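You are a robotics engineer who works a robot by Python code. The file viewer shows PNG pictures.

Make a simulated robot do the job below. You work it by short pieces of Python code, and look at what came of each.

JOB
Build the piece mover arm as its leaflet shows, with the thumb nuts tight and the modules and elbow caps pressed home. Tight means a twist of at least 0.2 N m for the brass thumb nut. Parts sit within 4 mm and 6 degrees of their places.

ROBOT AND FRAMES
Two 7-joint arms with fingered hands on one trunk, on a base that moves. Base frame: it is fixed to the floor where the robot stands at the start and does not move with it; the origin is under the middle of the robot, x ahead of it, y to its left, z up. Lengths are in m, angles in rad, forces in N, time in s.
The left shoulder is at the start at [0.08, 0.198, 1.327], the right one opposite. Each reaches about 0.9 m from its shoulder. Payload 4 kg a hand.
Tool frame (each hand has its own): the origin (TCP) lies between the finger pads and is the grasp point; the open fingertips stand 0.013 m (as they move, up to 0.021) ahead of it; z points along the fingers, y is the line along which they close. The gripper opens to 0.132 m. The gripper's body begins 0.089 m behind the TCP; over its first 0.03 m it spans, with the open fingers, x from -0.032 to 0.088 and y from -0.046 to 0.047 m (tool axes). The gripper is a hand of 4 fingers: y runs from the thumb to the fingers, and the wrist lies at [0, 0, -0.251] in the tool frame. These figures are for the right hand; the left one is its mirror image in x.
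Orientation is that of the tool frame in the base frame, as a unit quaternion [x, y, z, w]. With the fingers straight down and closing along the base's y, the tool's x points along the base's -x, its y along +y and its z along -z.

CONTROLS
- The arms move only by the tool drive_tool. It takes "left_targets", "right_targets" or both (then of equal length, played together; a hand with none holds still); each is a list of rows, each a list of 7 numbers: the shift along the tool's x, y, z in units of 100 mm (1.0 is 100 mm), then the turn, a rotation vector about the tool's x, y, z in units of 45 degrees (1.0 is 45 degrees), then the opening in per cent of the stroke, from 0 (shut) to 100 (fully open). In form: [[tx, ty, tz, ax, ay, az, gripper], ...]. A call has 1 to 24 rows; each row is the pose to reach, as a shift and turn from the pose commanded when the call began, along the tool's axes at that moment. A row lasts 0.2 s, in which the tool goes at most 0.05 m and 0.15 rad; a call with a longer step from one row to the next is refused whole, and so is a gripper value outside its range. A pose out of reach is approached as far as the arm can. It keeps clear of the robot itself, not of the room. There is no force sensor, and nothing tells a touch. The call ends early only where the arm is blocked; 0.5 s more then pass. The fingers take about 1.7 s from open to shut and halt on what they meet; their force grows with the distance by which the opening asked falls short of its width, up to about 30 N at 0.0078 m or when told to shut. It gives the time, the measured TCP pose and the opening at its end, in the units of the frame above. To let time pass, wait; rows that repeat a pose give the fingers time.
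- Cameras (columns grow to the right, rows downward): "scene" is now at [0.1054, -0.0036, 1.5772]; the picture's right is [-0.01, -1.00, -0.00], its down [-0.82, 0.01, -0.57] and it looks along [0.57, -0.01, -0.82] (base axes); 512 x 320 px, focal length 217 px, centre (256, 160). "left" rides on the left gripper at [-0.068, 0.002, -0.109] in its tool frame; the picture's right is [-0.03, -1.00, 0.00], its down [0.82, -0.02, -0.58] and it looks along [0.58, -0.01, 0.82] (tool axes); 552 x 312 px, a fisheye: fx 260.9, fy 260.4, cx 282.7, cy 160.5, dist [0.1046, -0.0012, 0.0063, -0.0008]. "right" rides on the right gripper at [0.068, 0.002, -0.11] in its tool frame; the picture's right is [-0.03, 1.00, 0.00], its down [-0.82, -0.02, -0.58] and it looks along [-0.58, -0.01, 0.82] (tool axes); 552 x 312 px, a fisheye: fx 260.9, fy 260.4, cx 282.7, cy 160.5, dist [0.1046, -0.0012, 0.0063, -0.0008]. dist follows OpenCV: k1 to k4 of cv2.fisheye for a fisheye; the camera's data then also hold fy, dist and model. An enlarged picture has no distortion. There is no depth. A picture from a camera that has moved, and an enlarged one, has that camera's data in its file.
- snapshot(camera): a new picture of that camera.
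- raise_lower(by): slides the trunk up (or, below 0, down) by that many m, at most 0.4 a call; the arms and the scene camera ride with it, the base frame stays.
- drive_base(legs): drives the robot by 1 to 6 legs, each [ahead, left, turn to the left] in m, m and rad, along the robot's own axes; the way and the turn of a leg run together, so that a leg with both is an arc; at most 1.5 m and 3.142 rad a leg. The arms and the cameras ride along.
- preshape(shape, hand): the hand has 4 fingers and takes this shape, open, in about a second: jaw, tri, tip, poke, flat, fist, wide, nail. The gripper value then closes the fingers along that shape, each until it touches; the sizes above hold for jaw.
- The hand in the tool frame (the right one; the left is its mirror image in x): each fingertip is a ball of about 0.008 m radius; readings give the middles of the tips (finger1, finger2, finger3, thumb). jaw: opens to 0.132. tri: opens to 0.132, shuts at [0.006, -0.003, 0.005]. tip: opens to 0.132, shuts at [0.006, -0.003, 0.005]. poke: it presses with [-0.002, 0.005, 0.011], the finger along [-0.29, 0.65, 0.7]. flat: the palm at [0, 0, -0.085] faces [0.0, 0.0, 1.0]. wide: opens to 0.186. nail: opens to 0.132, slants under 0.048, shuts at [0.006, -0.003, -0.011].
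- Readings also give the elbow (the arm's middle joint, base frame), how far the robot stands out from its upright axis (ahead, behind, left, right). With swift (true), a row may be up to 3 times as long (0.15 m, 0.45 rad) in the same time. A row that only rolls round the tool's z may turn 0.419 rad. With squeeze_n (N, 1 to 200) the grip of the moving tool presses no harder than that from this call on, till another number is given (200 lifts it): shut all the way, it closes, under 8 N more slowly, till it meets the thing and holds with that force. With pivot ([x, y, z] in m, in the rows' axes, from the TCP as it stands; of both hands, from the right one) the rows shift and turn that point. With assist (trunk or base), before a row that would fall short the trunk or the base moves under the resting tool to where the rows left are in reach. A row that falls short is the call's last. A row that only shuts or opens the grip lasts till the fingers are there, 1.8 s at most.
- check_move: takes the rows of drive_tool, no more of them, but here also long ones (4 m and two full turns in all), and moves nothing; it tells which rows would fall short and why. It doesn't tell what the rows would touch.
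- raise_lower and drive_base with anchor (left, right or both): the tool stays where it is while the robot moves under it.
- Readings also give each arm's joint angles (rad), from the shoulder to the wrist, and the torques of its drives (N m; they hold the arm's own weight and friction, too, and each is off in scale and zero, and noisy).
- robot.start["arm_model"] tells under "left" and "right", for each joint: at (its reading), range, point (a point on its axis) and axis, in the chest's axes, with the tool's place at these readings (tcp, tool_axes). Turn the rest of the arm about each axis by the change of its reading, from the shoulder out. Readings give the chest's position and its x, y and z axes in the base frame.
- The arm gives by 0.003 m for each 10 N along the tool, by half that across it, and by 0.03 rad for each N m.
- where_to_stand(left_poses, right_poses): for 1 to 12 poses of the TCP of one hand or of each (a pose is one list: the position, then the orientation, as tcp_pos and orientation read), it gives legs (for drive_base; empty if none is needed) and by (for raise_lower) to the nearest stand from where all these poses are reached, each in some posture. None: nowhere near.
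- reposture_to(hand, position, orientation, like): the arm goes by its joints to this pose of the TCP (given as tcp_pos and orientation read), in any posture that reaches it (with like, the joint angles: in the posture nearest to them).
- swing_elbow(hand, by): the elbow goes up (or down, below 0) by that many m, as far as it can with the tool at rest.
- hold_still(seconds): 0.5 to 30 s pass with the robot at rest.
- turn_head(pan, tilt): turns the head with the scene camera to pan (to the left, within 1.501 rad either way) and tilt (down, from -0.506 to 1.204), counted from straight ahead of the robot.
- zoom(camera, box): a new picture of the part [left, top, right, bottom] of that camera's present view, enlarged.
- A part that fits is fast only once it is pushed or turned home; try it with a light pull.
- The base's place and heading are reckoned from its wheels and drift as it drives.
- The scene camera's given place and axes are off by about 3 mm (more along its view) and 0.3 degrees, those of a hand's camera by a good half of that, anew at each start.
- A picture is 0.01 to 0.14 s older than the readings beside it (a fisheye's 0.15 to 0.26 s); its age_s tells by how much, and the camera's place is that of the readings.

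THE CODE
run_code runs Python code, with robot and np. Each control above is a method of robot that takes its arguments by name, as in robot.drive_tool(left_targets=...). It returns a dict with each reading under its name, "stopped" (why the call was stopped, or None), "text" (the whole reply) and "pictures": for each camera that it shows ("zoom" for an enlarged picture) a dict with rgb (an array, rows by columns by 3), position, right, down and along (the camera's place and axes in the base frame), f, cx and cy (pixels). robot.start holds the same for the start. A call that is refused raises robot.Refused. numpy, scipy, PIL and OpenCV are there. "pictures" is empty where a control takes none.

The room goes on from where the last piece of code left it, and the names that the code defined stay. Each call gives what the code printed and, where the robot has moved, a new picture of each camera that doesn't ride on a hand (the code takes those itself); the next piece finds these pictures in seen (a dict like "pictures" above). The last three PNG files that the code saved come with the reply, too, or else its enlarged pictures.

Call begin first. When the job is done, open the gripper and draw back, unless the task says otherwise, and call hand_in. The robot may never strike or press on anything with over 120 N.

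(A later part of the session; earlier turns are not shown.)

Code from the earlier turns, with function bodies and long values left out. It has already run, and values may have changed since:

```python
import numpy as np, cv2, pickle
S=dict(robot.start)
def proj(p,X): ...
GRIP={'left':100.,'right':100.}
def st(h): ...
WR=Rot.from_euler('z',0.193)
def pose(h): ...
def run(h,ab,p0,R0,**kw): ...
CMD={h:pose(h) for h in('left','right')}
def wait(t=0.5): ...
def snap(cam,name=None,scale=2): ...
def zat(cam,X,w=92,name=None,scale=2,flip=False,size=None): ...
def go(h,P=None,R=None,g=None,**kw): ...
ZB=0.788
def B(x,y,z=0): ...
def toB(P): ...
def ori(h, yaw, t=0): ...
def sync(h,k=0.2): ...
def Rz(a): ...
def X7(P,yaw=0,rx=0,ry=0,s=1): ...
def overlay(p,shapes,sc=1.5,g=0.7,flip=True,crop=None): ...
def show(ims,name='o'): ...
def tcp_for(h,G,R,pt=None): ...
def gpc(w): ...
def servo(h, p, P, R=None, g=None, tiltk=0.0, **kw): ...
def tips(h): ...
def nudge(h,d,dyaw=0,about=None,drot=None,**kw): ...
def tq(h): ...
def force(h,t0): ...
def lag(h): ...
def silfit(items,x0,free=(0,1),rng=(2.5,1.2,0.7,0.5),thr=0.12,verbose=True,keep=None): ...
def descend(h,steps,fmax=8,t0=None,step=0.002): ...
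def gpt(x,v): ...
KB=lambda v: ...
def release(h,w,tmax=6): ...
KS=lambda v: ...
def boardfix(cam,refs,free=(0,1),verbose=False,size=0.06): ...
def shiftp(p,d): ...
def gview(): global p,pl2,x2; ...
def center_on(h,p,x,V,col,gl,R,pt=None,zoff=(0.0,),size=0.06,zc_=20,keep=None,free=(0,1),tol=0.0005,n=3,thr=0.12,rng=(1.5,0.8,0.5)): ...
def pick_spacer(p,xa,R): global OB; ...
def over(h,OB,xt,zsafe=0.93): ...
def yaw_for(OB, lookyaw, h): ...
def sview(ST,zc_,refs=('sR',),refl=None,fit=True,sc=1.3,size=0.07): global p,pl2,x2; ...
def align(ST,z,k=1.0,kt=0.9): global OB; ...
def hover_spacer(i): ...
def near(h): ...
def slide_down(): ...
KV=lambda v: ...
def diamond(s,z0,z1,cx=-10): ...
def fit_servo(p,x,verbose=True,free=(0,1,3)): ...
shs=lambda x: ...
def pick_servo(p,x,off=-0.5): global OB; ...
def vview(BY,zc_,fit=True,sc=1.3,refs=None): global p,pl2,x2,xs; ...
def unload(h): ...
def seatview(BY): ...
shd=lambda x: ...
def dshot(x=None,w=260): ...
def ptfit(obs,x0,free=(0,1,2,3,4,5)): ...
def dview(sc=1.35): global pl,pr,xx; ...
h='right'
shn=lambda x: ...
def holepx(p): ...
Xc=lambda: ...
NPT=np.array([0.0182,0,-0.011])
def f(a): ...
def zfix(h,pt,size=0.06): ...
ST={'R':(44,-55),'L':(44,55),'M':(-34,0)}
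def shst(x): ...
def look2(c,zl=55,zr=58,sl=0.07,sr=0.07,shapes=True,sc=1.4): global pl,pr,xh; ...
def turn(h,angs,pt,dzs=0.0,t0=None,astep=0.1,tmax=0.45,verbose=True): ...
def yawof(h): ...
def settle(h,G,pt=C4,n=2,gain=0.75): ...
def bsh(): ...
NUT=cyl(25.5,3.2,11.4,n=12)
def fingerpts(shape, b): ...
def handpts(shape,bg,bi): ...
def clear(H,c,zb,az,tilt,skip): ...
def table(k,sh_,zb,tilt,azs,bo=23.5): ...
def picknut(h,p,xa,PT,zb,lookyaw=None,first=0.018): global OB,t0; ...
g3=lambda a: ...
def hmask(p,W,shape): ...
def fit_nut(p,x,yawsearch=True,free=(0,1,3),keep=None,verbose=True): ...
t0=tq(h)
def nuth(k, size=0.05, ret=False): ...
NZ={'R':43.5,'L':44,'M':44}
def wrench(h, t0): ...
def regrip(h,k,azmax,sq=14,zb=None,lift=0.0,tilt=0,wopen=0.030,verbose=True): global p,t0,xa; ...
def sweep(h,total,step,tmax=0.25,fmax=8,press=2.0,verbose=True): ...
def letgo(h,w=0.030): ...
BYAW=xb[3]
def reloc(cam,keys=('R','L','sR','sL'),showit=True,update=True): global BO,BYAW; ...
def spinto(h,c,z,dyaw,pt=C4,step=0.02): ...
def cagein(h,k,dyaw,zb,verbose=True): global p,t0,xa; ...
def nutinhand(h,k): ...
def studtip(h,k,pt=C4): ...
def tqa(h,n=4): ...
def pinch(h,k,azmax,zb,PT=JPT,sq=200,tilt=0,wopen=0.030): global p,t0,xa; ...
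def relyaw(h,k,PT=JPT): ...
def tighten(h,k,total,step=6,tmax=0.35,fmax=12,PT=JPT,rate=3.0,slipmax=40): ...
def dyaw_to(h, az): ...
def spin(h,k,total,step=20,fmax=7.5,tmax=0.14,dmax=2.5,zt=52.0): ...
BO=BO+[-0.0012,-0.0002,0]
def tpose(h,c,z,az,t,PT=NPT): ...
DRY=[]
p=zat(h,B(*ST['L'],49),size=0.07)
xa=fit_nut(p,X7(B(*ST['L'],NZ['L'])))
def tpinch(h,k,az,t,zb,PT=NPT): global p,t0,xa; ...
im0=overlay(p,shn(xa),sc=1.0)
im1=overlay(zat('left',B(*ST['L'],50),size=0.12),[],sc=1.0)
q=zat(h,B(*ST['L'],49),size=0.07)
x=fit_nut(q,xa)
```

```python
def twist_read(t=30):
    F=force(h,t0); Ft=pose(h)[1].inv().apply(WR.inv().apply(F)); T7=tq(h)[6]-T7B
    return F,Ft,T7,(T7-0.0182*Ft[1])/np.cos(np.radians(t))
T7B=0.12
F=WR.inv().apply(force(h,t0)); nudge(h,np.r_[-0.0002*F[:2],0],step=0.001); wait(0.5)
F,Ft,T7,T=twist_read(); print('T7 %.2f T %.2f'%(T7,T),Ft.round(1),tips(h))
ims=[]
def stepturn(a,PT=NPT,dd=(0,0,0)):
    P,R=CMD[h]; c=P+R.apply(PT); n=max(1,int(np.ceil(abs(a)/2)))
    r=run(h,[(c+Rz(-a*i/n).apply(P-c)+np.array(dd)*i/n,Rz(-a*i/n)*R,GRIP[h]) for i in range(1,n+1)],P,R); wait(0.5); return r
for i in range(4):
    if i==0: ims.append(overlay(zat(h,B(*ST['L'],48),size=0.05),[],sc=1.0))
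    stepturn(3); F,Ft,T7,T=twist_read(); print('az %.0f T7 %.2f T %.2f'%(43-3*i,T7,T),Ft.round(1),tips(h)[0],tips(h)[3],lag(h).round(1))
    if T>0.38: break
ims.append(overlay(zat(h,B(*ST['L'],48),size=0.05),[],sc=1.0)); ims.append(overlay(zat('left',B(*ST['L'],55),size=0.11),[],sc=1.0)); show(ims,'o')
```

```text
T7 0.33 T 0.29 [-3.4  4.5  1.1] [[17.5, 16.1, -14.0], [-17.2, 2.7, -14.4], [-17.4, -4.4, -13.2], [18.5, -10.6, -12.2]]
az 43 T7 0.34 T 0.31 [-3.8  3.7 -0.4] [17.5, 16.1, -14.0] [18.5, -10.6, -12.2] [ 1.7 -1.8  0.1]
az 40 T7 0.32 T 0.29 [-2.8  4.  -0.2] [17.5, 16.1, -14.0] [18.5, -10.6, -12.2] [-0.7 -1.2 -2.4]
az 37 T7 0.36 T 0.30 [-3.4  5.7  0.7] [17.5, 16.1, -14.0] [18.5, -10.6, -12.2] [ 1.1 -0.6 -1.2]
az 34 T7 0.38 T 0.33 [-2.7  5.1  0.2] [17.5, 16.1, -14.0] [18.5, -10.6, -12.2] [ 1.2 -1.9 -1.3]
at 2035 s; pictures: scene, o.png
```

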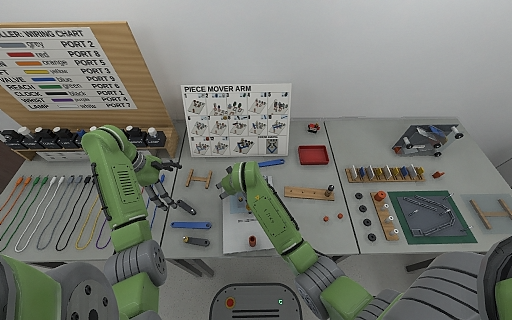

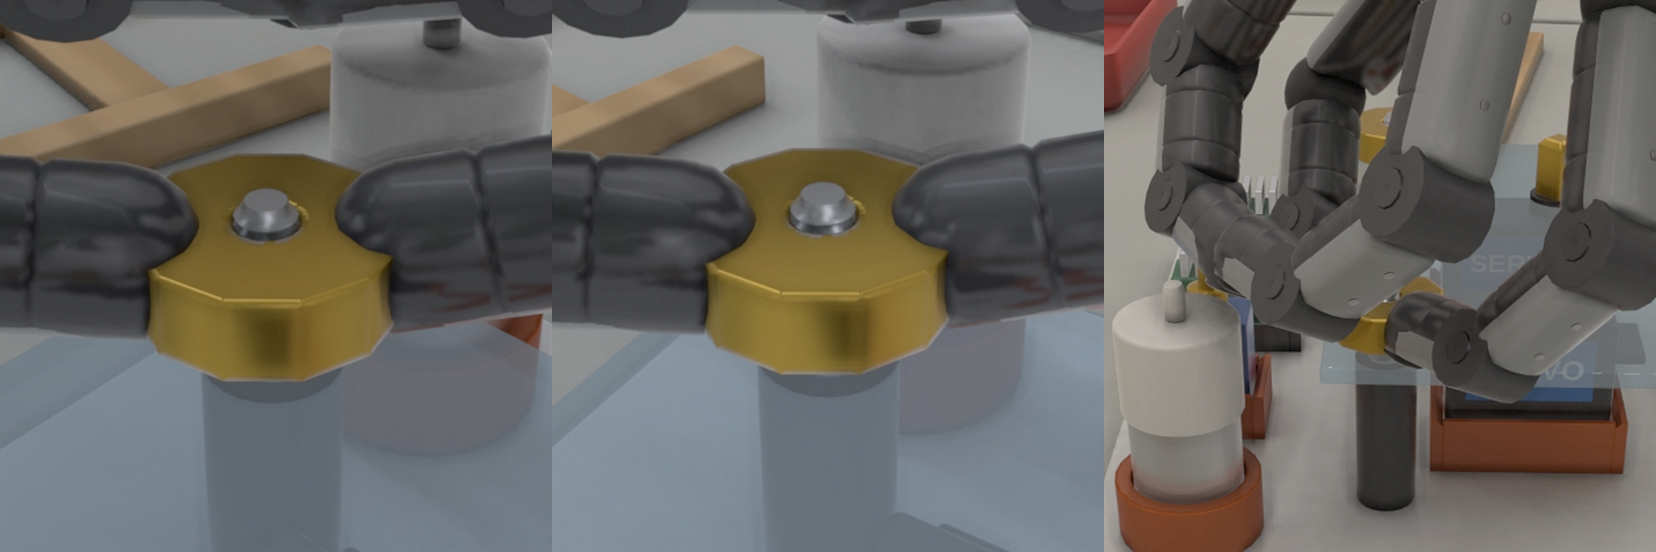

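```python
for i in range(6):
    stepturn(3); F,Ft,T7,T=twist_read(); print('az %.0f T7 %.2f T %.2f'%(29-3*i,T7,T),Ft.round(1),tips(h)[0],tips(h)[3],lag(h).round(1))
    if T>0.47: break
ims=ims[1:2]
ims.append(overlay(zat(h,B(*ST['L'],48),size=0.05),[],sc=1.0)); ims.append(overlay(zat('left',B(*ST['L'],55),size=0.11),[],sc=1.0)); show(ims,'o')
```

```text
az 29 T7 0.31 T 0.25 [-2.4  5.   0.5] [17.5, 16.1, -14.0] [18.5, -10.6, -12.2] [ 0.2 -1.5 -0.8]
az 26 T7 0.37 T 0.29 [-3.1  6.4  0.8] [17.5, 16.1, -14.0] [18.5, -10.6, -12.2] [ 0.3 -0.8 -0.5]
az 23 T7 0.33 T 0.31 [-2.5  3.2  0.3] [17.5, 16.1, -14.0] [18.5, -10.6, -12.2] [ 1.3 -2.6 -2.7]
az 20 T7 0.37 T 0.31 [-3.3  5.7  1. ] [17.5, 16.1, -14.0] [18.5, -10.6, -12.2] [ 0.6 -1.1 -0.8]
az 17 T7 0.36 T 0.32 [-2.7  4.5  0.4] [17.5, 16.1, -14.0] [18.5, -10.6, -12.2] [ 1.5 -1.4 -2.5]
az 14 T7 0.32 T 0.29 [-2.9  3.8 -1.5] [17.5, 16.1, -14.0] [18.5, -10.6, -12.2] [-0.3 -2.3 -1.7]
at 2045 s; pictures: scene, o.png
```

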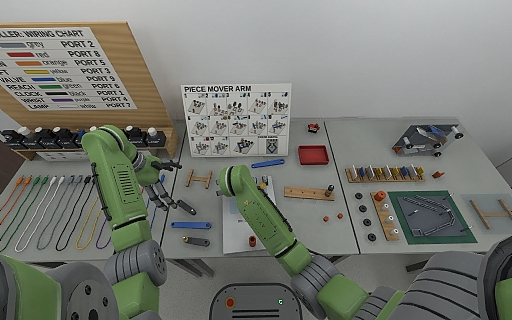

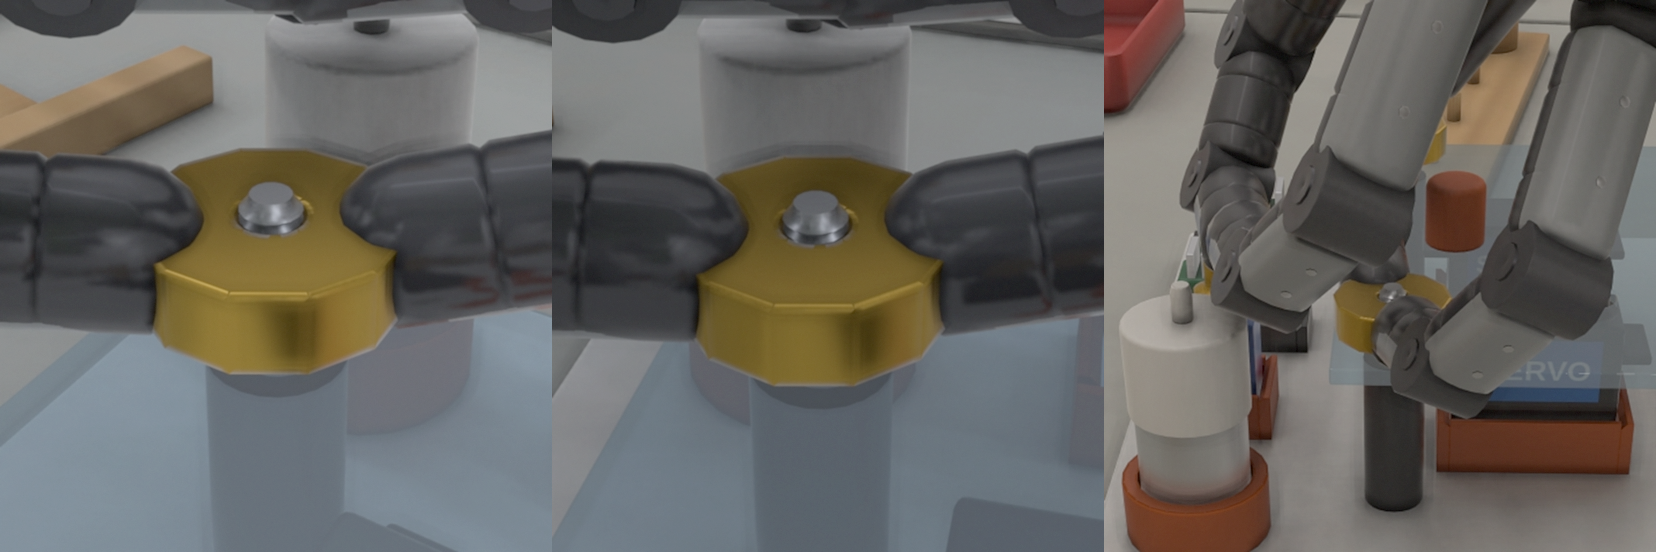

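```python
letgo(h,0.030); wait(0.5); print('released T7 %.2f'%tq(h)[6],force(h,t0).round(1),tips(h))
nudge(h,[0,0,0.02],step=0.005); wait(0.5); print('lifted T7 %.2f'%tq(h)[6],force(h,t0).round(1))
p=zat(h,B(*ST['L'],49),size=0.07); xa=fit_nut(p,X7(B(*ST['L'],NZ['L']))); print(toB(xa[:3]).round(1),'flats at az',(xa[3]+15-BYAW)%30)
show([overlay(p,shn(xa),sc=1.2),overlay(zat('left',B(*ST['L'],50),size=0.09),[],sc=1.2)],'o')
```

```text
released T7 0.15 [0.6 0.  1.2] [[18.3, 23.7, -11.0], [-17.9, 23.0, -11.3], [-18.2, -23.4, -11.5], [18.1, -23.3, -11.2]]
lifted T7 0.12 [ 1.1 -0.1  1.9]
fit [541.9  79.1 828.4] ang [1.1 0.  0. ] s 1.000 d [ 0.  -0.1  0. ] n 96/108 med 0.05
[44.4 55.6 40.4] flats at az 11.614998261649085
at 2049 s; pictures: scene, o.png
```

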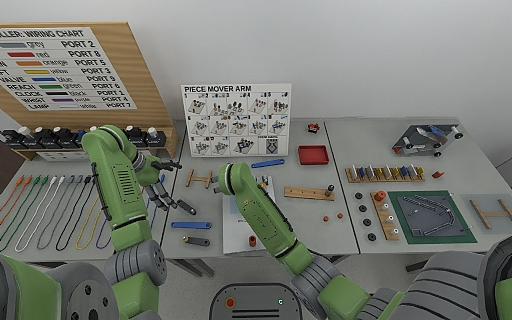

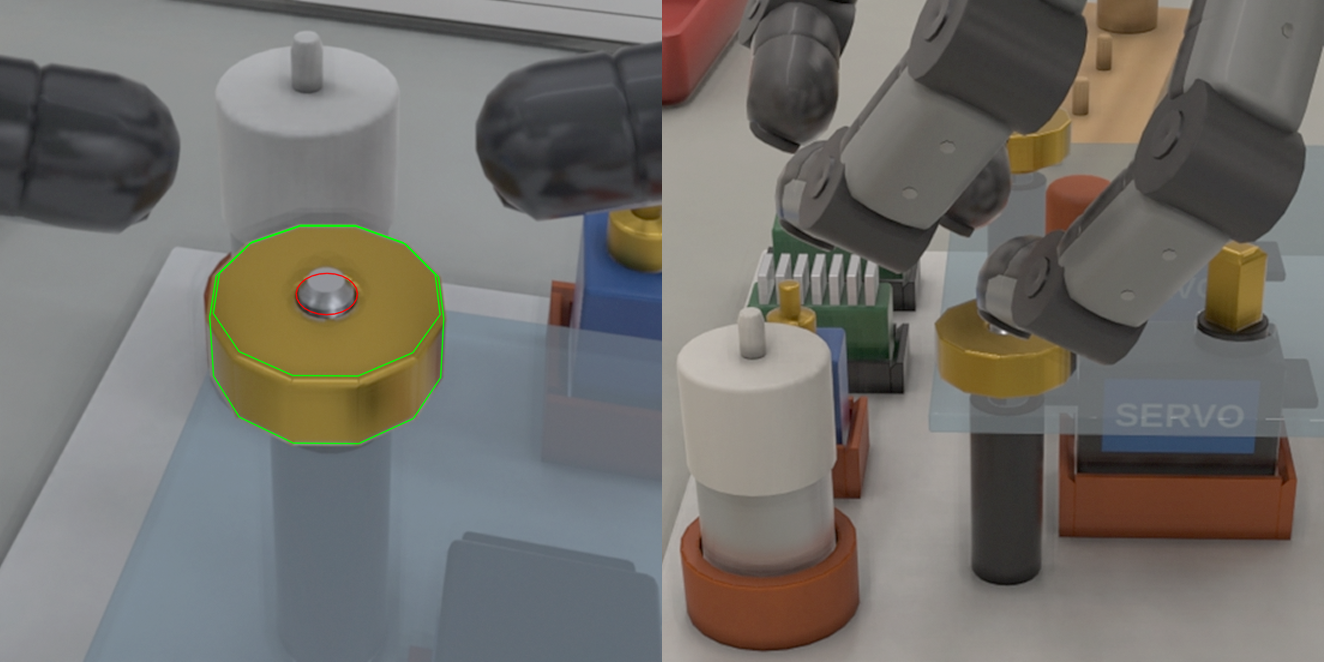

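```python
go(h,*tpose(h,ST['L'],70,41.6,30),astep=0.06); wait(0.5)
p=zat(h,B(*ST['L'],49),size=0.07); xa=fit_nut(p,xa,yawsearch=False); print('T7 free',tq(h)[6])
tpinch(h,'L',41.6,30,50.2); T7B=0.12
go(h,g=0,squeeze_n=20); wait(2.0); F,Ft,T7,T=twist_read(); print('closed T7 %.2f T %.2f'%(T7,T),Ft.round(1),tips(h),t0[6],toB(pose(h)[0]+pose(h)[1].apply(NPT)).round(1))
ims=[overlay(zat(h,B(*ST['L'],48),size=0.05),[],sc=1.0)]
for i in range(4):
    stepturn(3); F,Ft,T7,T=twist_read(); print('az %.0f T7 %.2f T %.2f'%(38.6-3*i,T7,T),Ft.round(1),tips(h)[0],tips(h)[3],lag(h).round(1))
    if T>0.45: break
ims.append(overlay(zat(h,B(*ST['L'],48),size=0.05),[],sc=1.0)); ims.append(overlay(zat('left',B(*ST['L'],55),size=0.11),[],sc=1.0)); show(ims,'o')
```

```text
fit [542.2  79.7 828.4] ang [1.8 0.  0. ] s 1.000 d [0. 0. 0.] n 90/108 med 0.06
T7 free 0.15
[ 0.   0.  -0.1]
nut [45.  56.4 40.4] yaw 0.7 e [-0.   0.2 -0.7] F0 [-0.5  0.  -1.4]
closed T7 -0.04 T -0.07 [-0.4  1.1  2.9] [[17.7, 17.0, -13.7], [-18.2, 2.1, -13.5], [-17.8, -4.3, -11.2], [17.9, -13.2, -11.1]] 0.12 [45.3 56.3 52.1]
az 39 T7 -0.02 T -0.08 [-0.   2.6  3.5] [18.4, 17.1, -12.5] [18.7, -12.8, -11.1] [ 0.6 -1.7  1.6]
az 36 T7 0.00 T -0.02 [0.8 1.  3.7] [18.4, 17.1, -12.5] [18.8, -12.2, -10.1] [ 0.9 -1.   1.6]
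az 33 T7 0.00 T -0.03 [0.6 1.6 4.3] [18.4, 17.1, -12.5] [18.8, -12.2, -10.1] [ 1.3 -2.6  1.1]
az 30 T7 -0.03 T -0.07 [0.2 1.8 3.7] [18.4, 17.1, -12.5] [20.0, -12.7, -10.6] [ 1.  -1.6  3.1]
at 2063 s; pictures: scene, o.png
```

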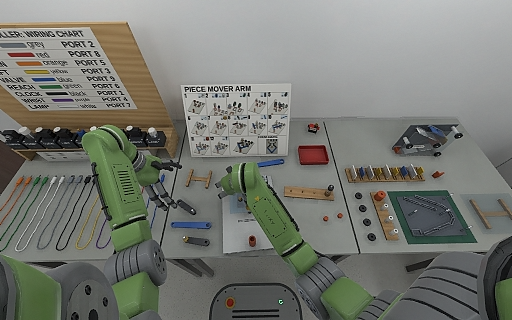

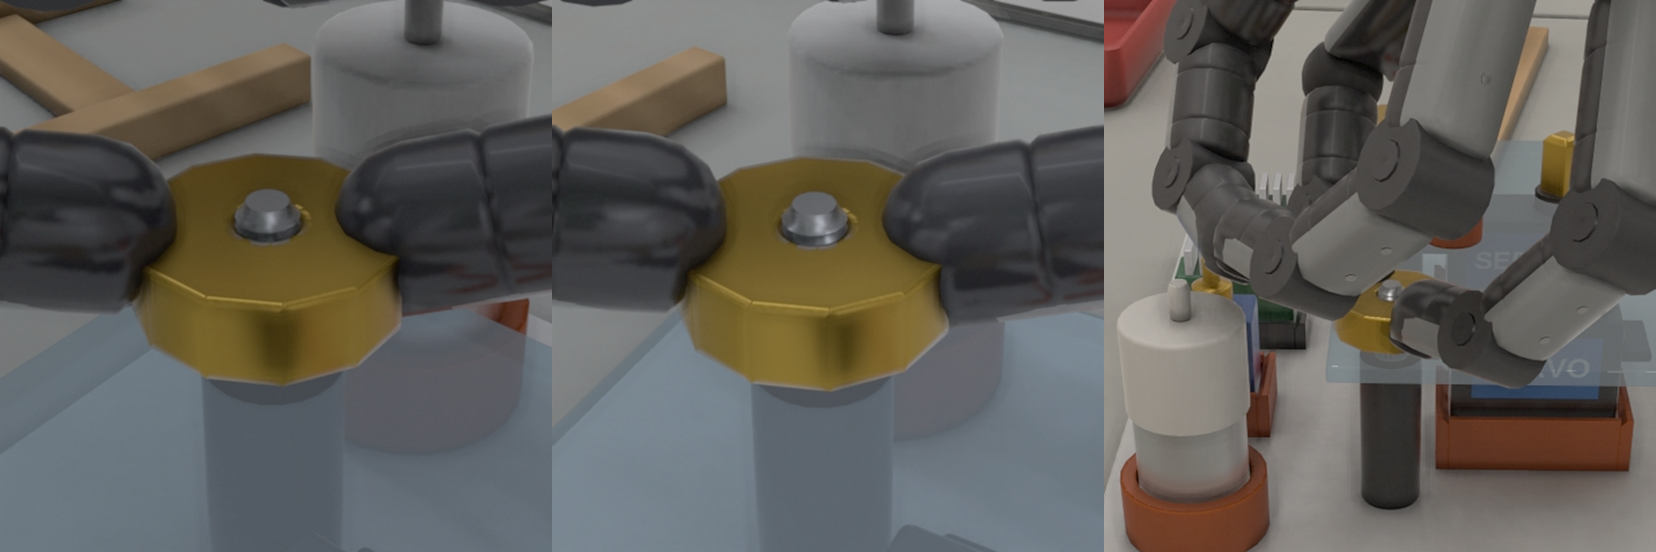

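```python
def azof(h):
    v=pose(h)[1].apply([-1,0,0]); return np.degrees(np.arctan2(v[1],v[0]))-BYAW
def lsweep(step=4,tstop=0.33,azend=13):
    log=[]; hit=False
    while azof(h)>azend+1.5:
        stepturn(min(step,azof(h)-azend)); F,Ft,T7,T=twist_read(); log.append('%.0f: %.2f/%.2f F%.0f,%.0f,%.0f'%(azof(h),T7,T,*Ft))
        if min(T,T7)>tstop or np.abs(Ft).max()>9: hit=True; break
    print(' | '.join(log),tips(h)[0],tips(h)[3]); return hit
def lregrip(sq=20,zb=50.0,az=44):
    global p,xa
    letgo(h,0.030); nudge(h,[0,0,0.012],step=0.005)
    go(h,*tpose(h,ST['L'],64,az,30),astep=0.08); wait(0.5)
    p=zat(h,B(*ST['L'],49),size=0.07); xa=fit_nut(p,X7(B(*ST['L'],NZ['L'])),verbose=False); assert np.linalg.norm(toB(xa[:3])[:2]-ST['L'])<4
    tpinch(h,'L',az,30,zb); go(h,g=0,squeeze_n=sq); wait(2.0)
    F,Ft,T7,T=twist_read(); print('closed T7 %.2f (free %.2f)'%(T7,t0[6]),Ft.round(1),tips(h)[0],tips(h)[3],'zb %.1f'%toB(pose(h)[0]+pose(h)[1].apply(NPT))[2])
hit=lsweep()
for s_ in range(2):
    if hit: break
    lregrip(); ims=[overlay(zat(h,B(*ST['L'],48),size=0.05),[],sc=1.0)]; hit=lsweep(5,0.15)
ims.append(overlay(zat(h,B(*ST['L'],48),size=0.05),[],sc=1.0)); show(ims,'o')
```

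```text
26: -0.08/-0.10 F1,0,3 | 22: -0.04/-0.05 F0,0,3 | 18: 0.01/-0.00 F-1,1,4 | 14: 0.05/0.05 F-1,0,4 [17.8, 16.9, -14.3] [18.0, -13.2, -10.3]
[ 0.3  0.4 -0.3]
nut [44.4 57.4 40.4] yaw 26.6 e [-0.5  0.4 -0.2] F0 [-1.7 -1.  -2.3]
closed T7 0.20 (free 0.18) [-1.9  3.6  0.4] [17.5, 16.4, -14.0] [18.0, -11.2, -11.4] zb 50.0
40: 0.31/0.25 F-4,5,2 [18.5, 16.9, -14.1] [17.8, -11.3, -12.2]
at 2083 s; pictures: scene, o.png
```

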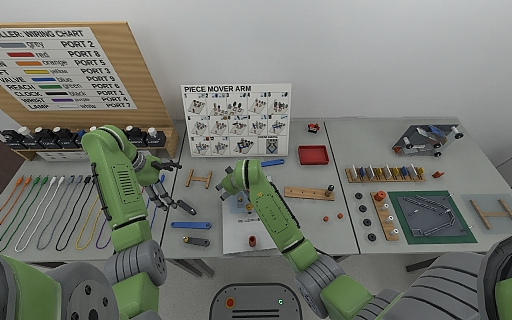

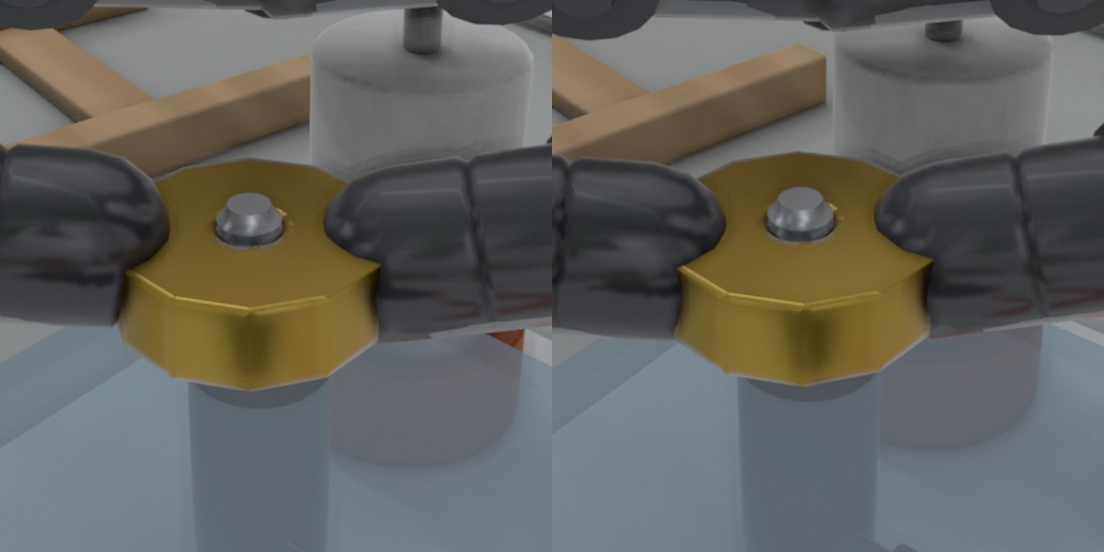

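```python
for i in range(3):
    nudge(h,[0,0,0.001],step=0.001); wait(0.5); F,Ft,T7,T=twist_read(); print('T7 %.2f T %.2f'%(T7,T),Ft.round(1),F.round(1),tips(h)[0],tips(h)[3],'zb %.1f'%toB(pose(h)[0]+pose(h)[1].apply(NPT))[2])
    if F[2]>4: break
ims=[overlay(zat(h,B(*ST['L'],48),size=0.05),[],sc=1.0)]
hit=lsweep(4,0.3)
ims.append(overlay(zat(h,B(*ST['L'],48),size=0.05),[],sc=1.0)); ims.append(overlay(zat('left',B(*ST['L'],50),size=0.11),[],sc=1.0)); show(ims,'o')
```

```text
T7 0.25 T 0.20 [-3.4  4.1  0.6] [-1.5  5.1  1.1] [18.5, 16.9, -14.1] [17.8, -11.3, -12.2] zb 48.8
T7 0.27 T 0.22 [-4.6  4.4 -0.1] [-1.3  5.8  2.2] [18.5, 16.9, -14.1] [17.9, -10.4, -11.6] zb 49.0
T7 0.17 T 0.10 [-5.4  4.6 -1.3] [-1.4  6.1  3.7] [18.5, 16.9, -14.1] [17.9, -10.4, -11.6] zb 49.4
35: 0.17/0.11 F-6,4,-1 | 32: 0.30/0.26 F-4,4,-0 | 27: 0.13/0.08 F-5,3,-2 | 24: 0.24/0.19 F-5,4,-2 | 20: 0.19/0.15 F-5,3,-2 | 16: 0.26/0.23 F-7,3,-3 | 13: 0.24/0.22 F-8,3,-4 [18.0, 17.1, -12.4] [18.4, -10.7, -10.5]
at 2094 s; pictures: scene, o.png
```

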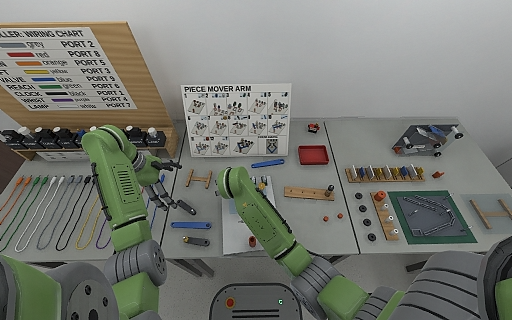

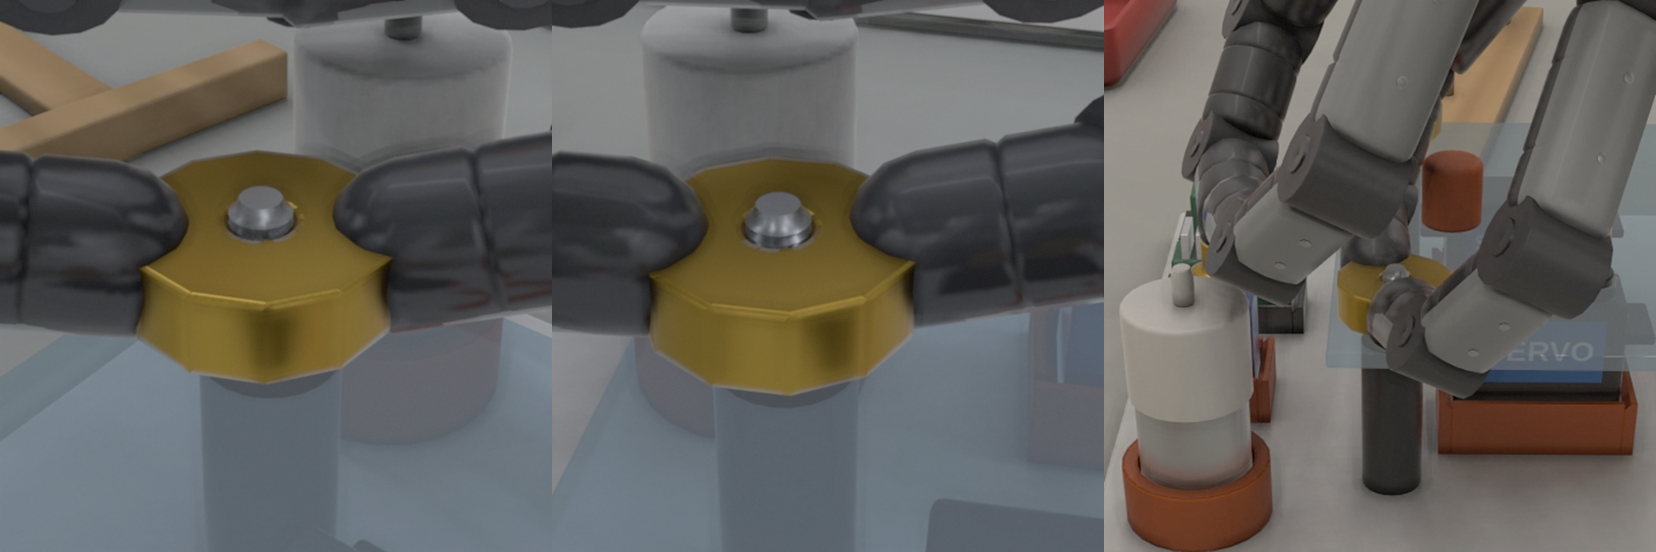

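```python
nudge(h,[0,0,-0.002],step=0.001)
lregrip(sq=20,zb=52.2); ims=[overlay(zat(h,B(*ST['L'],48),size=0.05),[],sc=1.0)]
hit=lsweep(4,0.33)
ims.append(overlay(zat(h,B(*ST['L'],48),size=0.05),[],sc=1.0)); ims.append(overlay(zat('left',B(*ST['L'],50),size=0.11),[],sc=1.0)); show(ims,'o')
```

```text
Traceback (most recent call last):
  File "code210", line 3, in <module>
    lregrip(sq=20,zb=52.2); ims=[overlay(zat(h,B(*ST['L'],48),size=0.05),[],sc=1.0)]
    ~~~~~~~^^^^^^^^^^^^^^^
  File "code208", line 14, in lregrip
    p=zat(h,B(*ST['L'],49),size=0.07); xa=fit_nut(p,X7(B(*ST['L'],NZ['L'])),verbose=False); assert np.linalg.norm(toB(xa[:3])[:2]-ST['L'])<4
                                                                                                   ^^^^^^^^^^^^^^^^^^^^^^^^^^^^^^^^^^^^^^^^^
AssertionError
at 2101 s; pictures: scene, 4092_zoom.png
```

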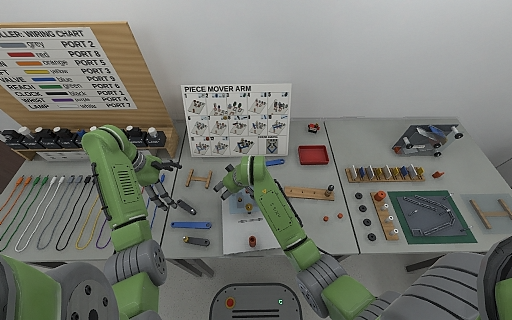

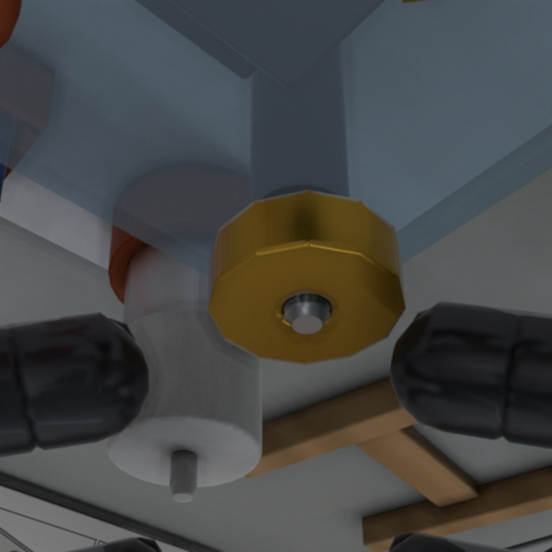

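```python
go(h,*tpose(h,ST['L'],90,44,30),step=0.01)
go(h,[0.52,0.0,0.925],ori(h,0,0),g=100,astep=0.1); wait(1.0); sync(h,0.4)
def coarse(cam):
    global BO,BYAW
    obs=[]
    for k in ST:
        q=zat(cam,B(*ST[k],49),size=0.07); x=fit_nut(q,X7(B(*ST[k],NZ[k])),verbose=False); uv=proj(q,gpt(x,[0,0,8])); obs.append(([*ST[k],NZ[k]+8],(q,*uv))); print(k,toB(x[:3]).round(1),'yaw %.1f'%x[3])
    xb=ptfit(obs,X7(BO,BYAW),(0,1,3)); BO=xb[:3].copy(); BYAW=xb[3]; print(xb)
coarse(h); reloc(h); snap(h,'r',2)
```

```text
R [ 45.  -52.5  40.4] yaw 28.9
L [42.7 58.  40.4] yaw 16.5
M [-34.6   1.6  40.4] yaw 11.1
res [0.5 0.1 0.3]
[0.5014 0.0223 0.788  5.5274 0.     0.     1.    ]
fit [501.7  21.9 788. ] ang [5.7 0.  0. ] s 1.000 d [ 0.3 -0.3  0. ] n 213/323 med 0.14
at 2105 s; pictures: scene, o.png, r.png
```

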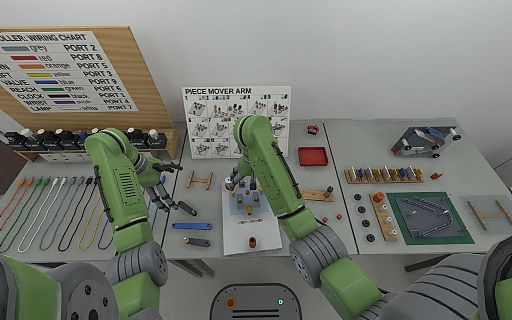

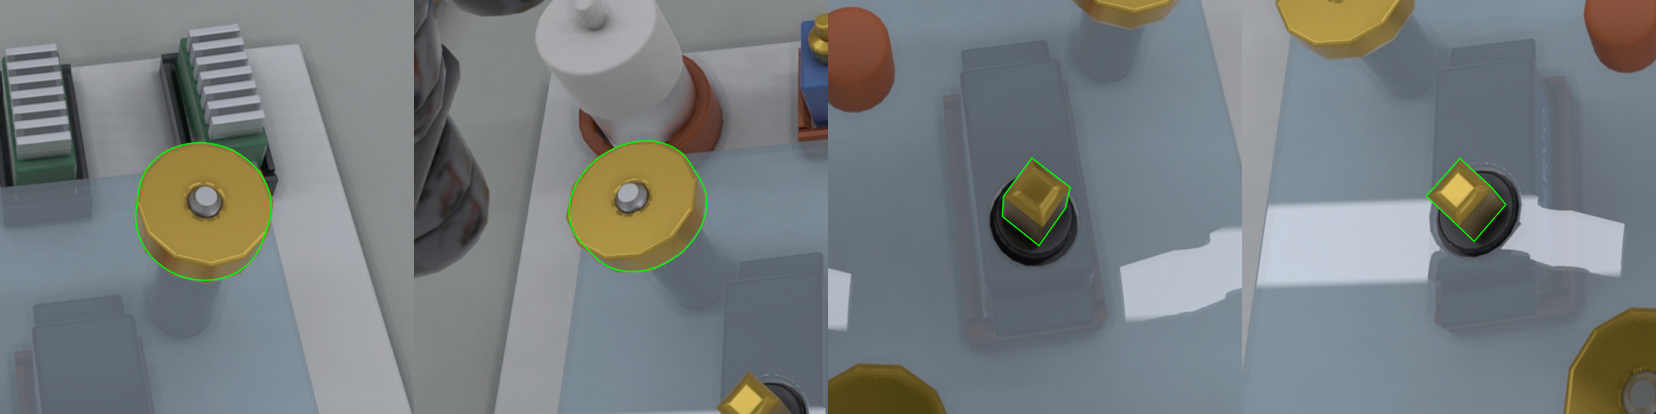

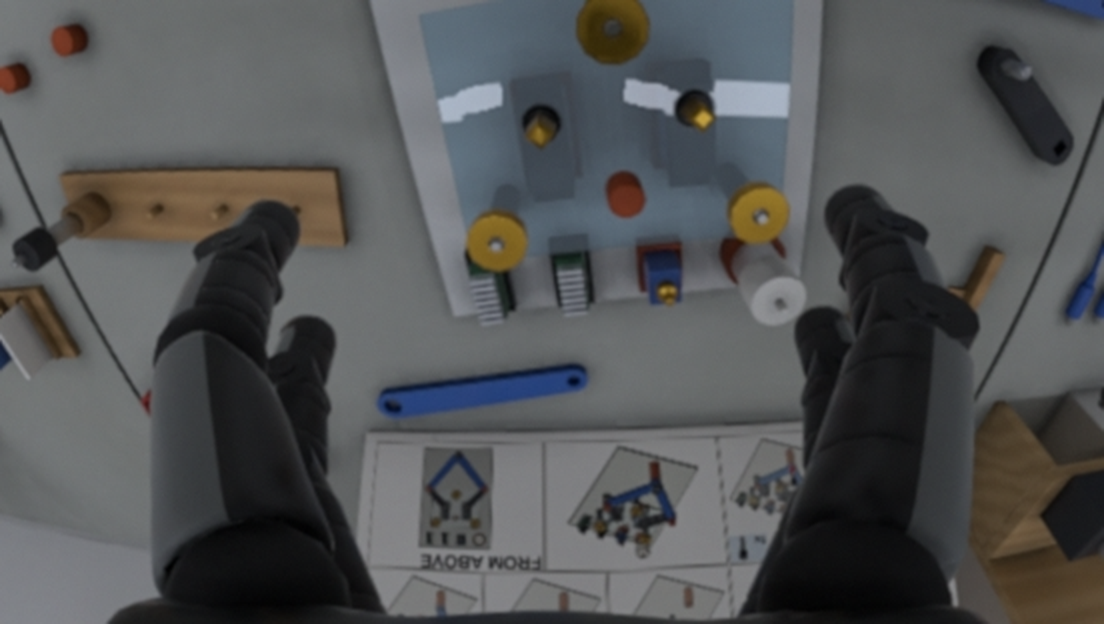

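```python
go(h,g=gpc(0.030)); go(h,*tpose(h,ST['L'],100,44,30),step=0.02,astep=0.1); wait(0.5); sync(h,0.3)
def lregrip(sq=20,zb=52.2,az=44,rel=True):
    global p,xa
    if rel: letgo(h,0.030); nudge(h,[0,0,0.012],step=0.005)
    go(h,*tpose(h,ST['L'],66,az,30),astep=0.08,step=0.01); wait(0.5)
    p=zat(h,B(*ST['L'],49),size=0.07); xa=fit_nut(p,X7(B(*ST['L'],NZ['L'])),verbose=False); assert np.linalg.norm(toB(xa[:3])[:2]-ST['L'])<5
    tpinch(h,'L',az,30,zb); go(h,g=0,squeeze_n=sq); wait(2.0)
    F,Ft,T7,T=twist_read(); print('closed T7 %.2f (free %.2f)'%(T7,t0[6]),Ft.round(1),tips(h)[0],tips(h)[3],'zb %.1f'%toB(pose(h)[0]+pose(h)[1].apply(NPT))[2])
lregrip(rel=False); ims=[overlay(zat(h,B(*ST['L'],48),size=0.05),[],sc=1.0)]
hit=lsweep(4,0.33)
ims.append(overlay(zat(h,B(*ST['L'],48),size=0.05),[],sc=1.0)); ims.append(overlay(zat('left',B(*ST['L'],50),size=0.11),[],sc=1.0)); show(ims,'o')
```

```text
[-0.1 -0.   0.1]
nut [44.5 56.9 40.4] yaw 17.8 e [0.5 0.5 0.6] F0 [-0.1 -0.1  0.1]
closed T7 0.14 (free 0.11) [-2.3  2.2  1.5] [18.2, 15.1, -10.2] [18.9, -12.5, -11.1] zb 51.1
40: 0.09/0.10 F-1,0,1 | 36: 0.16/0.14 F-1,2,1 | 32: 0.16/0.14 F-2,2,1 | 28: 0.20/0.18 F-2,3,1 | 24: 0.18/0.16 F-2,2,1 | 20: 0.22/0.20 F-2,3,1 | 16: 0.17/0.14 F-1,3,1 | 13: 0.16/0.15 F-1,2,1 [18.2, 15.1, -10.2] [18.9, -13.5, -10.1]
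at 2130 s; pictures: scene, o.png
```

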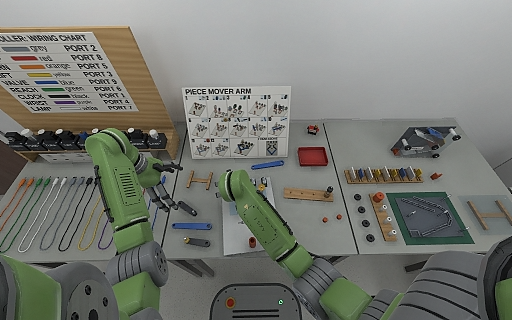

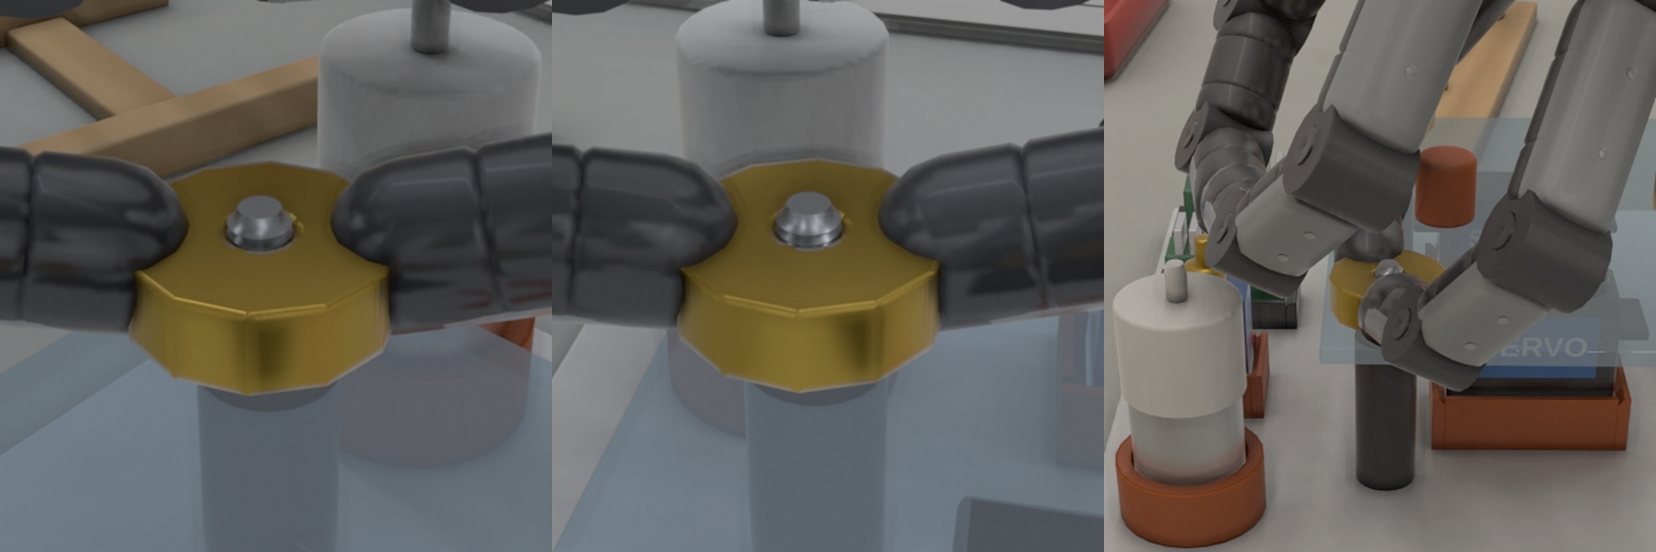

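```python
for s_ in range(2):
    lregrip(sq=22,zb=52.4); ims=[overlay(zat(h,B(*ST['L'],48),size=0.05),[],sc=1.0)]
    hit=lsweep(4,0.38)
    if hit: break
ims.append(overlay(zat(h,B(*ST['L'],48),size=0.05),[],sc=1.0)); ims.append(overlay(zat('left',B(*ST['L'],50),size=0.11),[],sc=1.0)); show(ims,'o')
```

```text
[ 0.1  0.1 -0.2]
nut [44.1 57.  40.4] yaw 12.8 e [-0.1  0.2 -0.6] F0 [ 0.2  0.2 -0.3]
closed T7 -0.09 (free 0.13) [-0.  -0.3 -0.4] [17.4, 18.0, -11.3] [17.5, -16.8, -10.5] zb 53.3
40: 0.11/0.16 F-2,-2,-0 | 36: 0.00/-0.01 F3,0,-3 | 32: 0.06/0.06 F2,0,-4 | 28: 0.10/0.13 F4,-1,-4 | 24: 0.21/0.24 F3,0,-5 | 20: 0.24/0.26 F6,1,-6 | 16: 0.20/0.23 F8,0,-5 | 13: -0.05/-0.02 F10,-2,-2 [18.0, 5.2, -14.7] [18.5, -5.1, -15.1]
at 2152 s; pictures: scene, o.png
```

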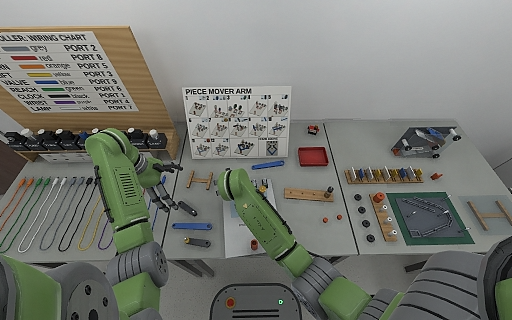

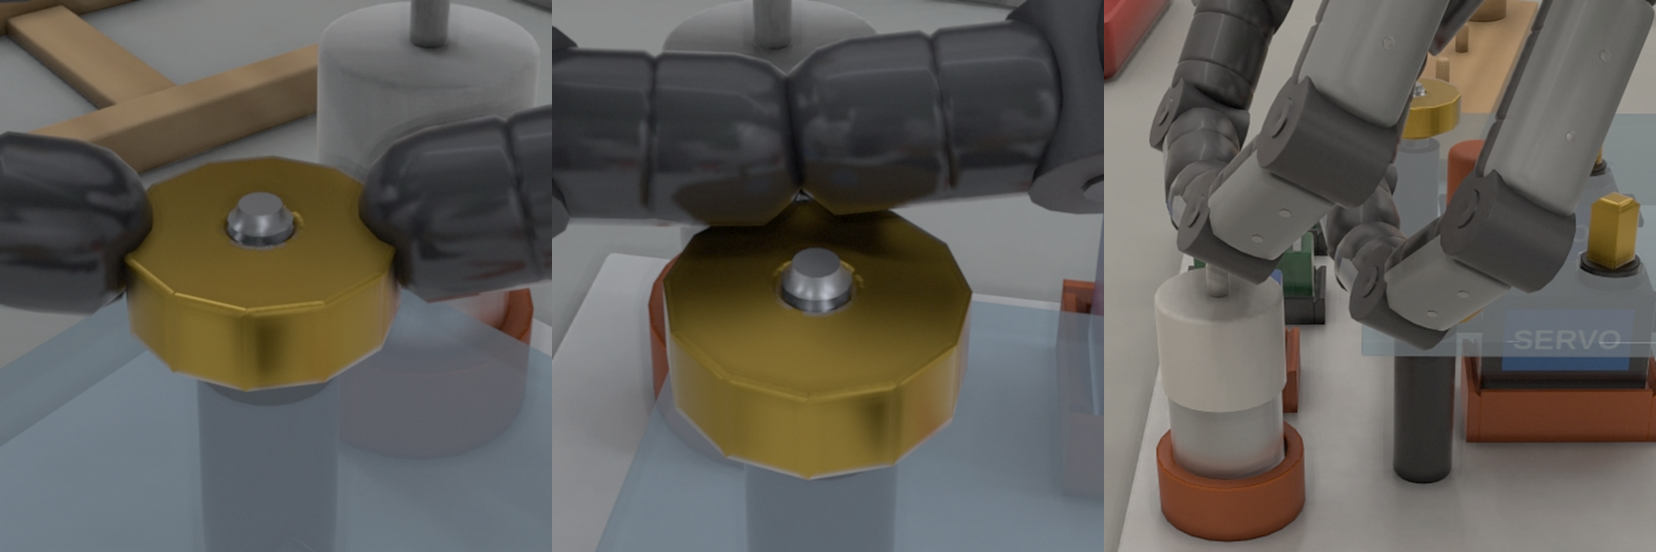

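```python
nudge(h,[0.002,0.001,0.006],step=0.002); nudge(h,[0,0,0.035],step=0.008)
go(h,[0.515,0.0,0.925],ori(h,0,0),g=100,astep=0.1); wait(1.0); sync(h,0.4)
BO=BO+[-0.005,0,0]; coarse(h); reloc(h,showit=False)
go('left',g=gpc(0.016))
Rl=ori('left',-90+BYAW,18); LPT=np.array([-0.018,0,0.005]); Gh=B(-128,70,10)
go('left',tcp_for('left',Gh+[0,0.03,0.10],Rl,LPT),Rl,step=0.03); go('left',tcp_for('left',Gh+[0,0,0.025],Rl,LPT),Rl,step=0.015); wait(0.8); sync('left',0.4); st('left')
snap('left','l',2)
```

```text
R [ 41.7 -56.6  40.4] yaw 0.1
L [40.1 53.8 40.4] yaw 13.3
M [-37.6  -2.2  40.4] yaw 11.9
res [0.4 0.1 0.3]
[0.4936 0.0197 0.788  6.3871 0.     0.     1.    ]
fit [493.9  19.4 788. ] ang [6.5 0.  0. ] s 1.000 d [ 0.3 -0.3  0. ] n 218/321 med 0.15
left t=2165.7 [0.3619 0.0565 0.8346] z [ 0.0354 -0.3089 -0.9504] yaw 96.6 w 0.0165 q [-0.3   -0.571  0.417  2.04   2.674  2.173 -0.274]
at 2166 s; pictures: scene, l.png
```

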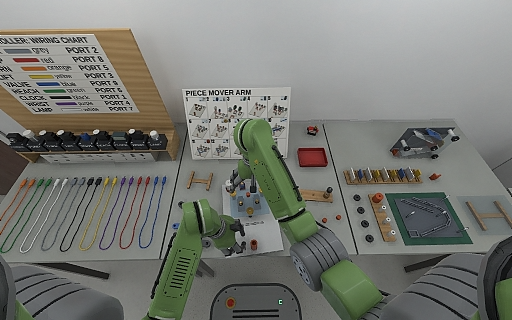

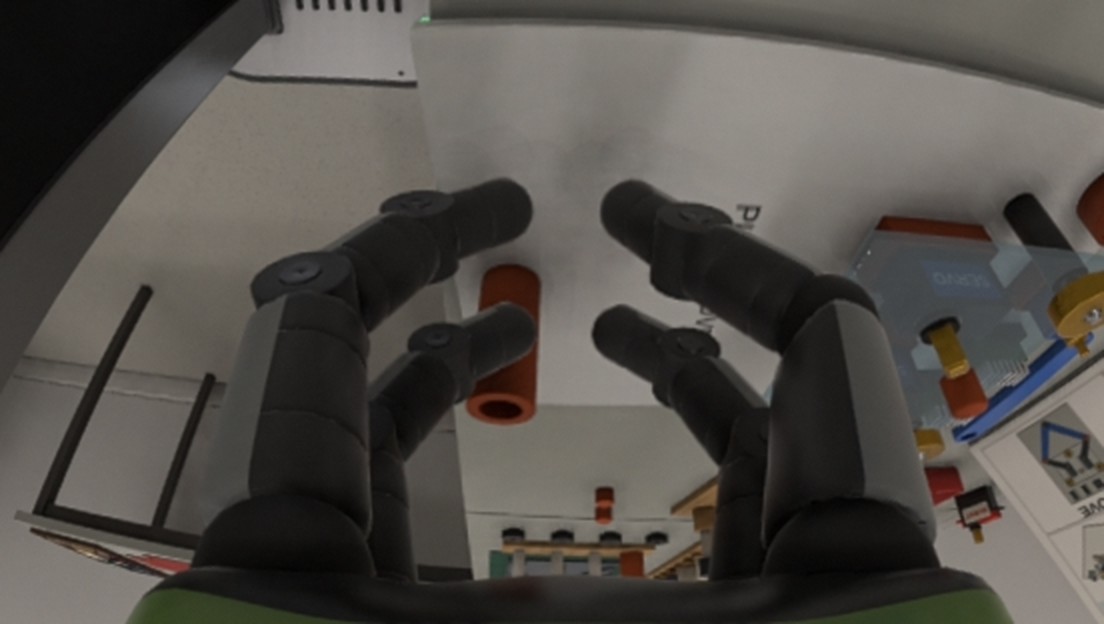

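```python
tl0=tq('left')
descend('left',[-0.012,-0.008]+[-0.0015]*12,fmax=19,t0=tl0,step=0.004); print(tips('left'))
reloc(h,showit=False)
go(h,g=gpc(0.030)); go(h,*tpose(h,ST['L'],100,44,30),step=0.02,astep=0.1); wait(0.5); sync(h,0.3); st(h)
lregrip(sq=25,zb=51.0,rel=False); ims=[overlay(zat(h,B(*ST['L'],48),size=0.05),[],sc=1.0)]; show(ims,'o')
```

```text
z 33.5 lag [-0.3 -0.1 -0.3] F [-0.5  0.5  0.6]
z 25.4 lag [ 0.5 -1.4 -0.4] F [-0.7  0.4  0.2]
z 24.5 lag [-0.1  0.1  0.2] F [-0.4  0.1  0.3]
z 22.0 lag [-0.3  0.6 -0.8] F [-0.6  0.2  0.3]
z 21.8 lag [0.1 1.4 0.5] F [-0.3  1.5 -2. ]
z 20.8 lag [-0.2 -0.1  1. ] F [ 0.2  0.9 -6.5]
z 21.2 lag [-0.1  0.8  2.9] F [  0.2  -2.8 -10.1]
z 21.3 lag [-0.2  0.7  4.5] F [  0.8  -0.4 -11.9]
z 21.1 lag [-0.   0.8  5.8] F [  1.4  -0.9 -16.7]
z 21.1 lag [-0.4  0.7  7.3] F [  2.8  -1.9 -20.1]
[[-18.1, 14.6, 4.9], [18.0, 14.8, 5.5], [17.5, -16.3, 4.9], [-18.5, -16.3, 4.9]]
fit [494.3  19.2 788. ] ang [6.5 0.  0. ] s 1.000 d [ 0.4 -0.2  0. ] n 214/322 med 0.15
right t=2182.8 [0.5453 0.0945 0.8885] z [ 0.3176  0.3864 -0.8659] yaw 50.4 w 0.0303 q [-0.534 -0.152  0.607  1.497  2.773  1.752  0.71 ]
[0.1 0.1 0.2]
nut [43.7 57.3 40.4] yaw 13.8 e [-0.7 -0.2 -0.2] F0 [-0.5  0.1 -1.8]
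closed T7 0.12 (free 0.16) [-0.4  4.3  2.3] [17.5, 23.1, -8.4] [19.1, -17.5, -8.1] zb 53.6
at 2191 s; pictures: scene, o.png
```

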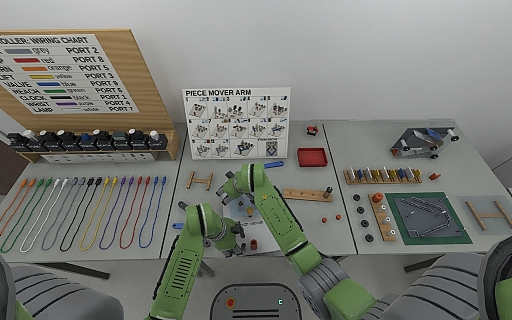

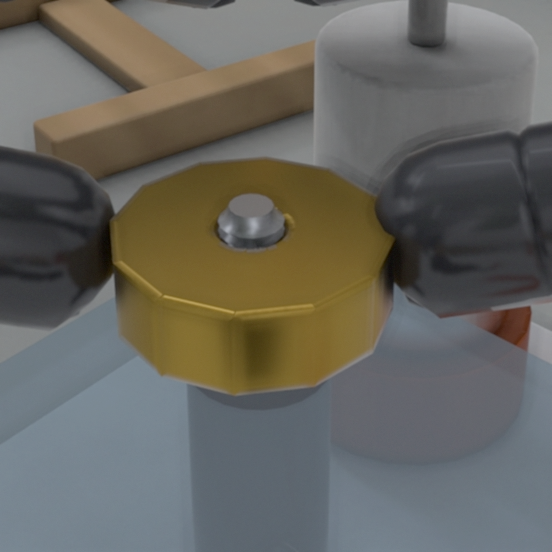

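```python
letgo(h,0.030); nudge(h,[0,0,0.005],step=0.002); wait(0.5)
p=zat(h,B(*ST['L'],49),size=0.06); xa=fit_nut(p,X7(B(*ST['L'],NZ['L']))); print(toB(xa[:3]).round(1))
xz=silfit([(p,NUT,'gold2')],xa,(0,1,2,3),rng=(0.8,0.5,0.5)); print(toB(xz[:3]).round(1))
print('zb',toB(p['P']+p['R'].apply(NPT)).round(1))
show([overlay(p,shn(xa),sc=1.3),overlay(p,shn(xz),sc=1.3)],'o')
```

```text
fit [531.7  81.1 828.4] ang [13.7  0.   0. ] s 1.000 d [-0.2  0.   0. ] n 95/103 med 0.08
[44.1 57.3 40.4]
fit [531.4  80.6 828.9] ang [13.6  0.   0. ] s 1.000 d [-0.3 -0.5  0.5] n 101/103 med 0.05
[43.7 56.8 40.9]
zb [44.3 58.  56.6]
at 2195 s; pictures: scene, o.png
```

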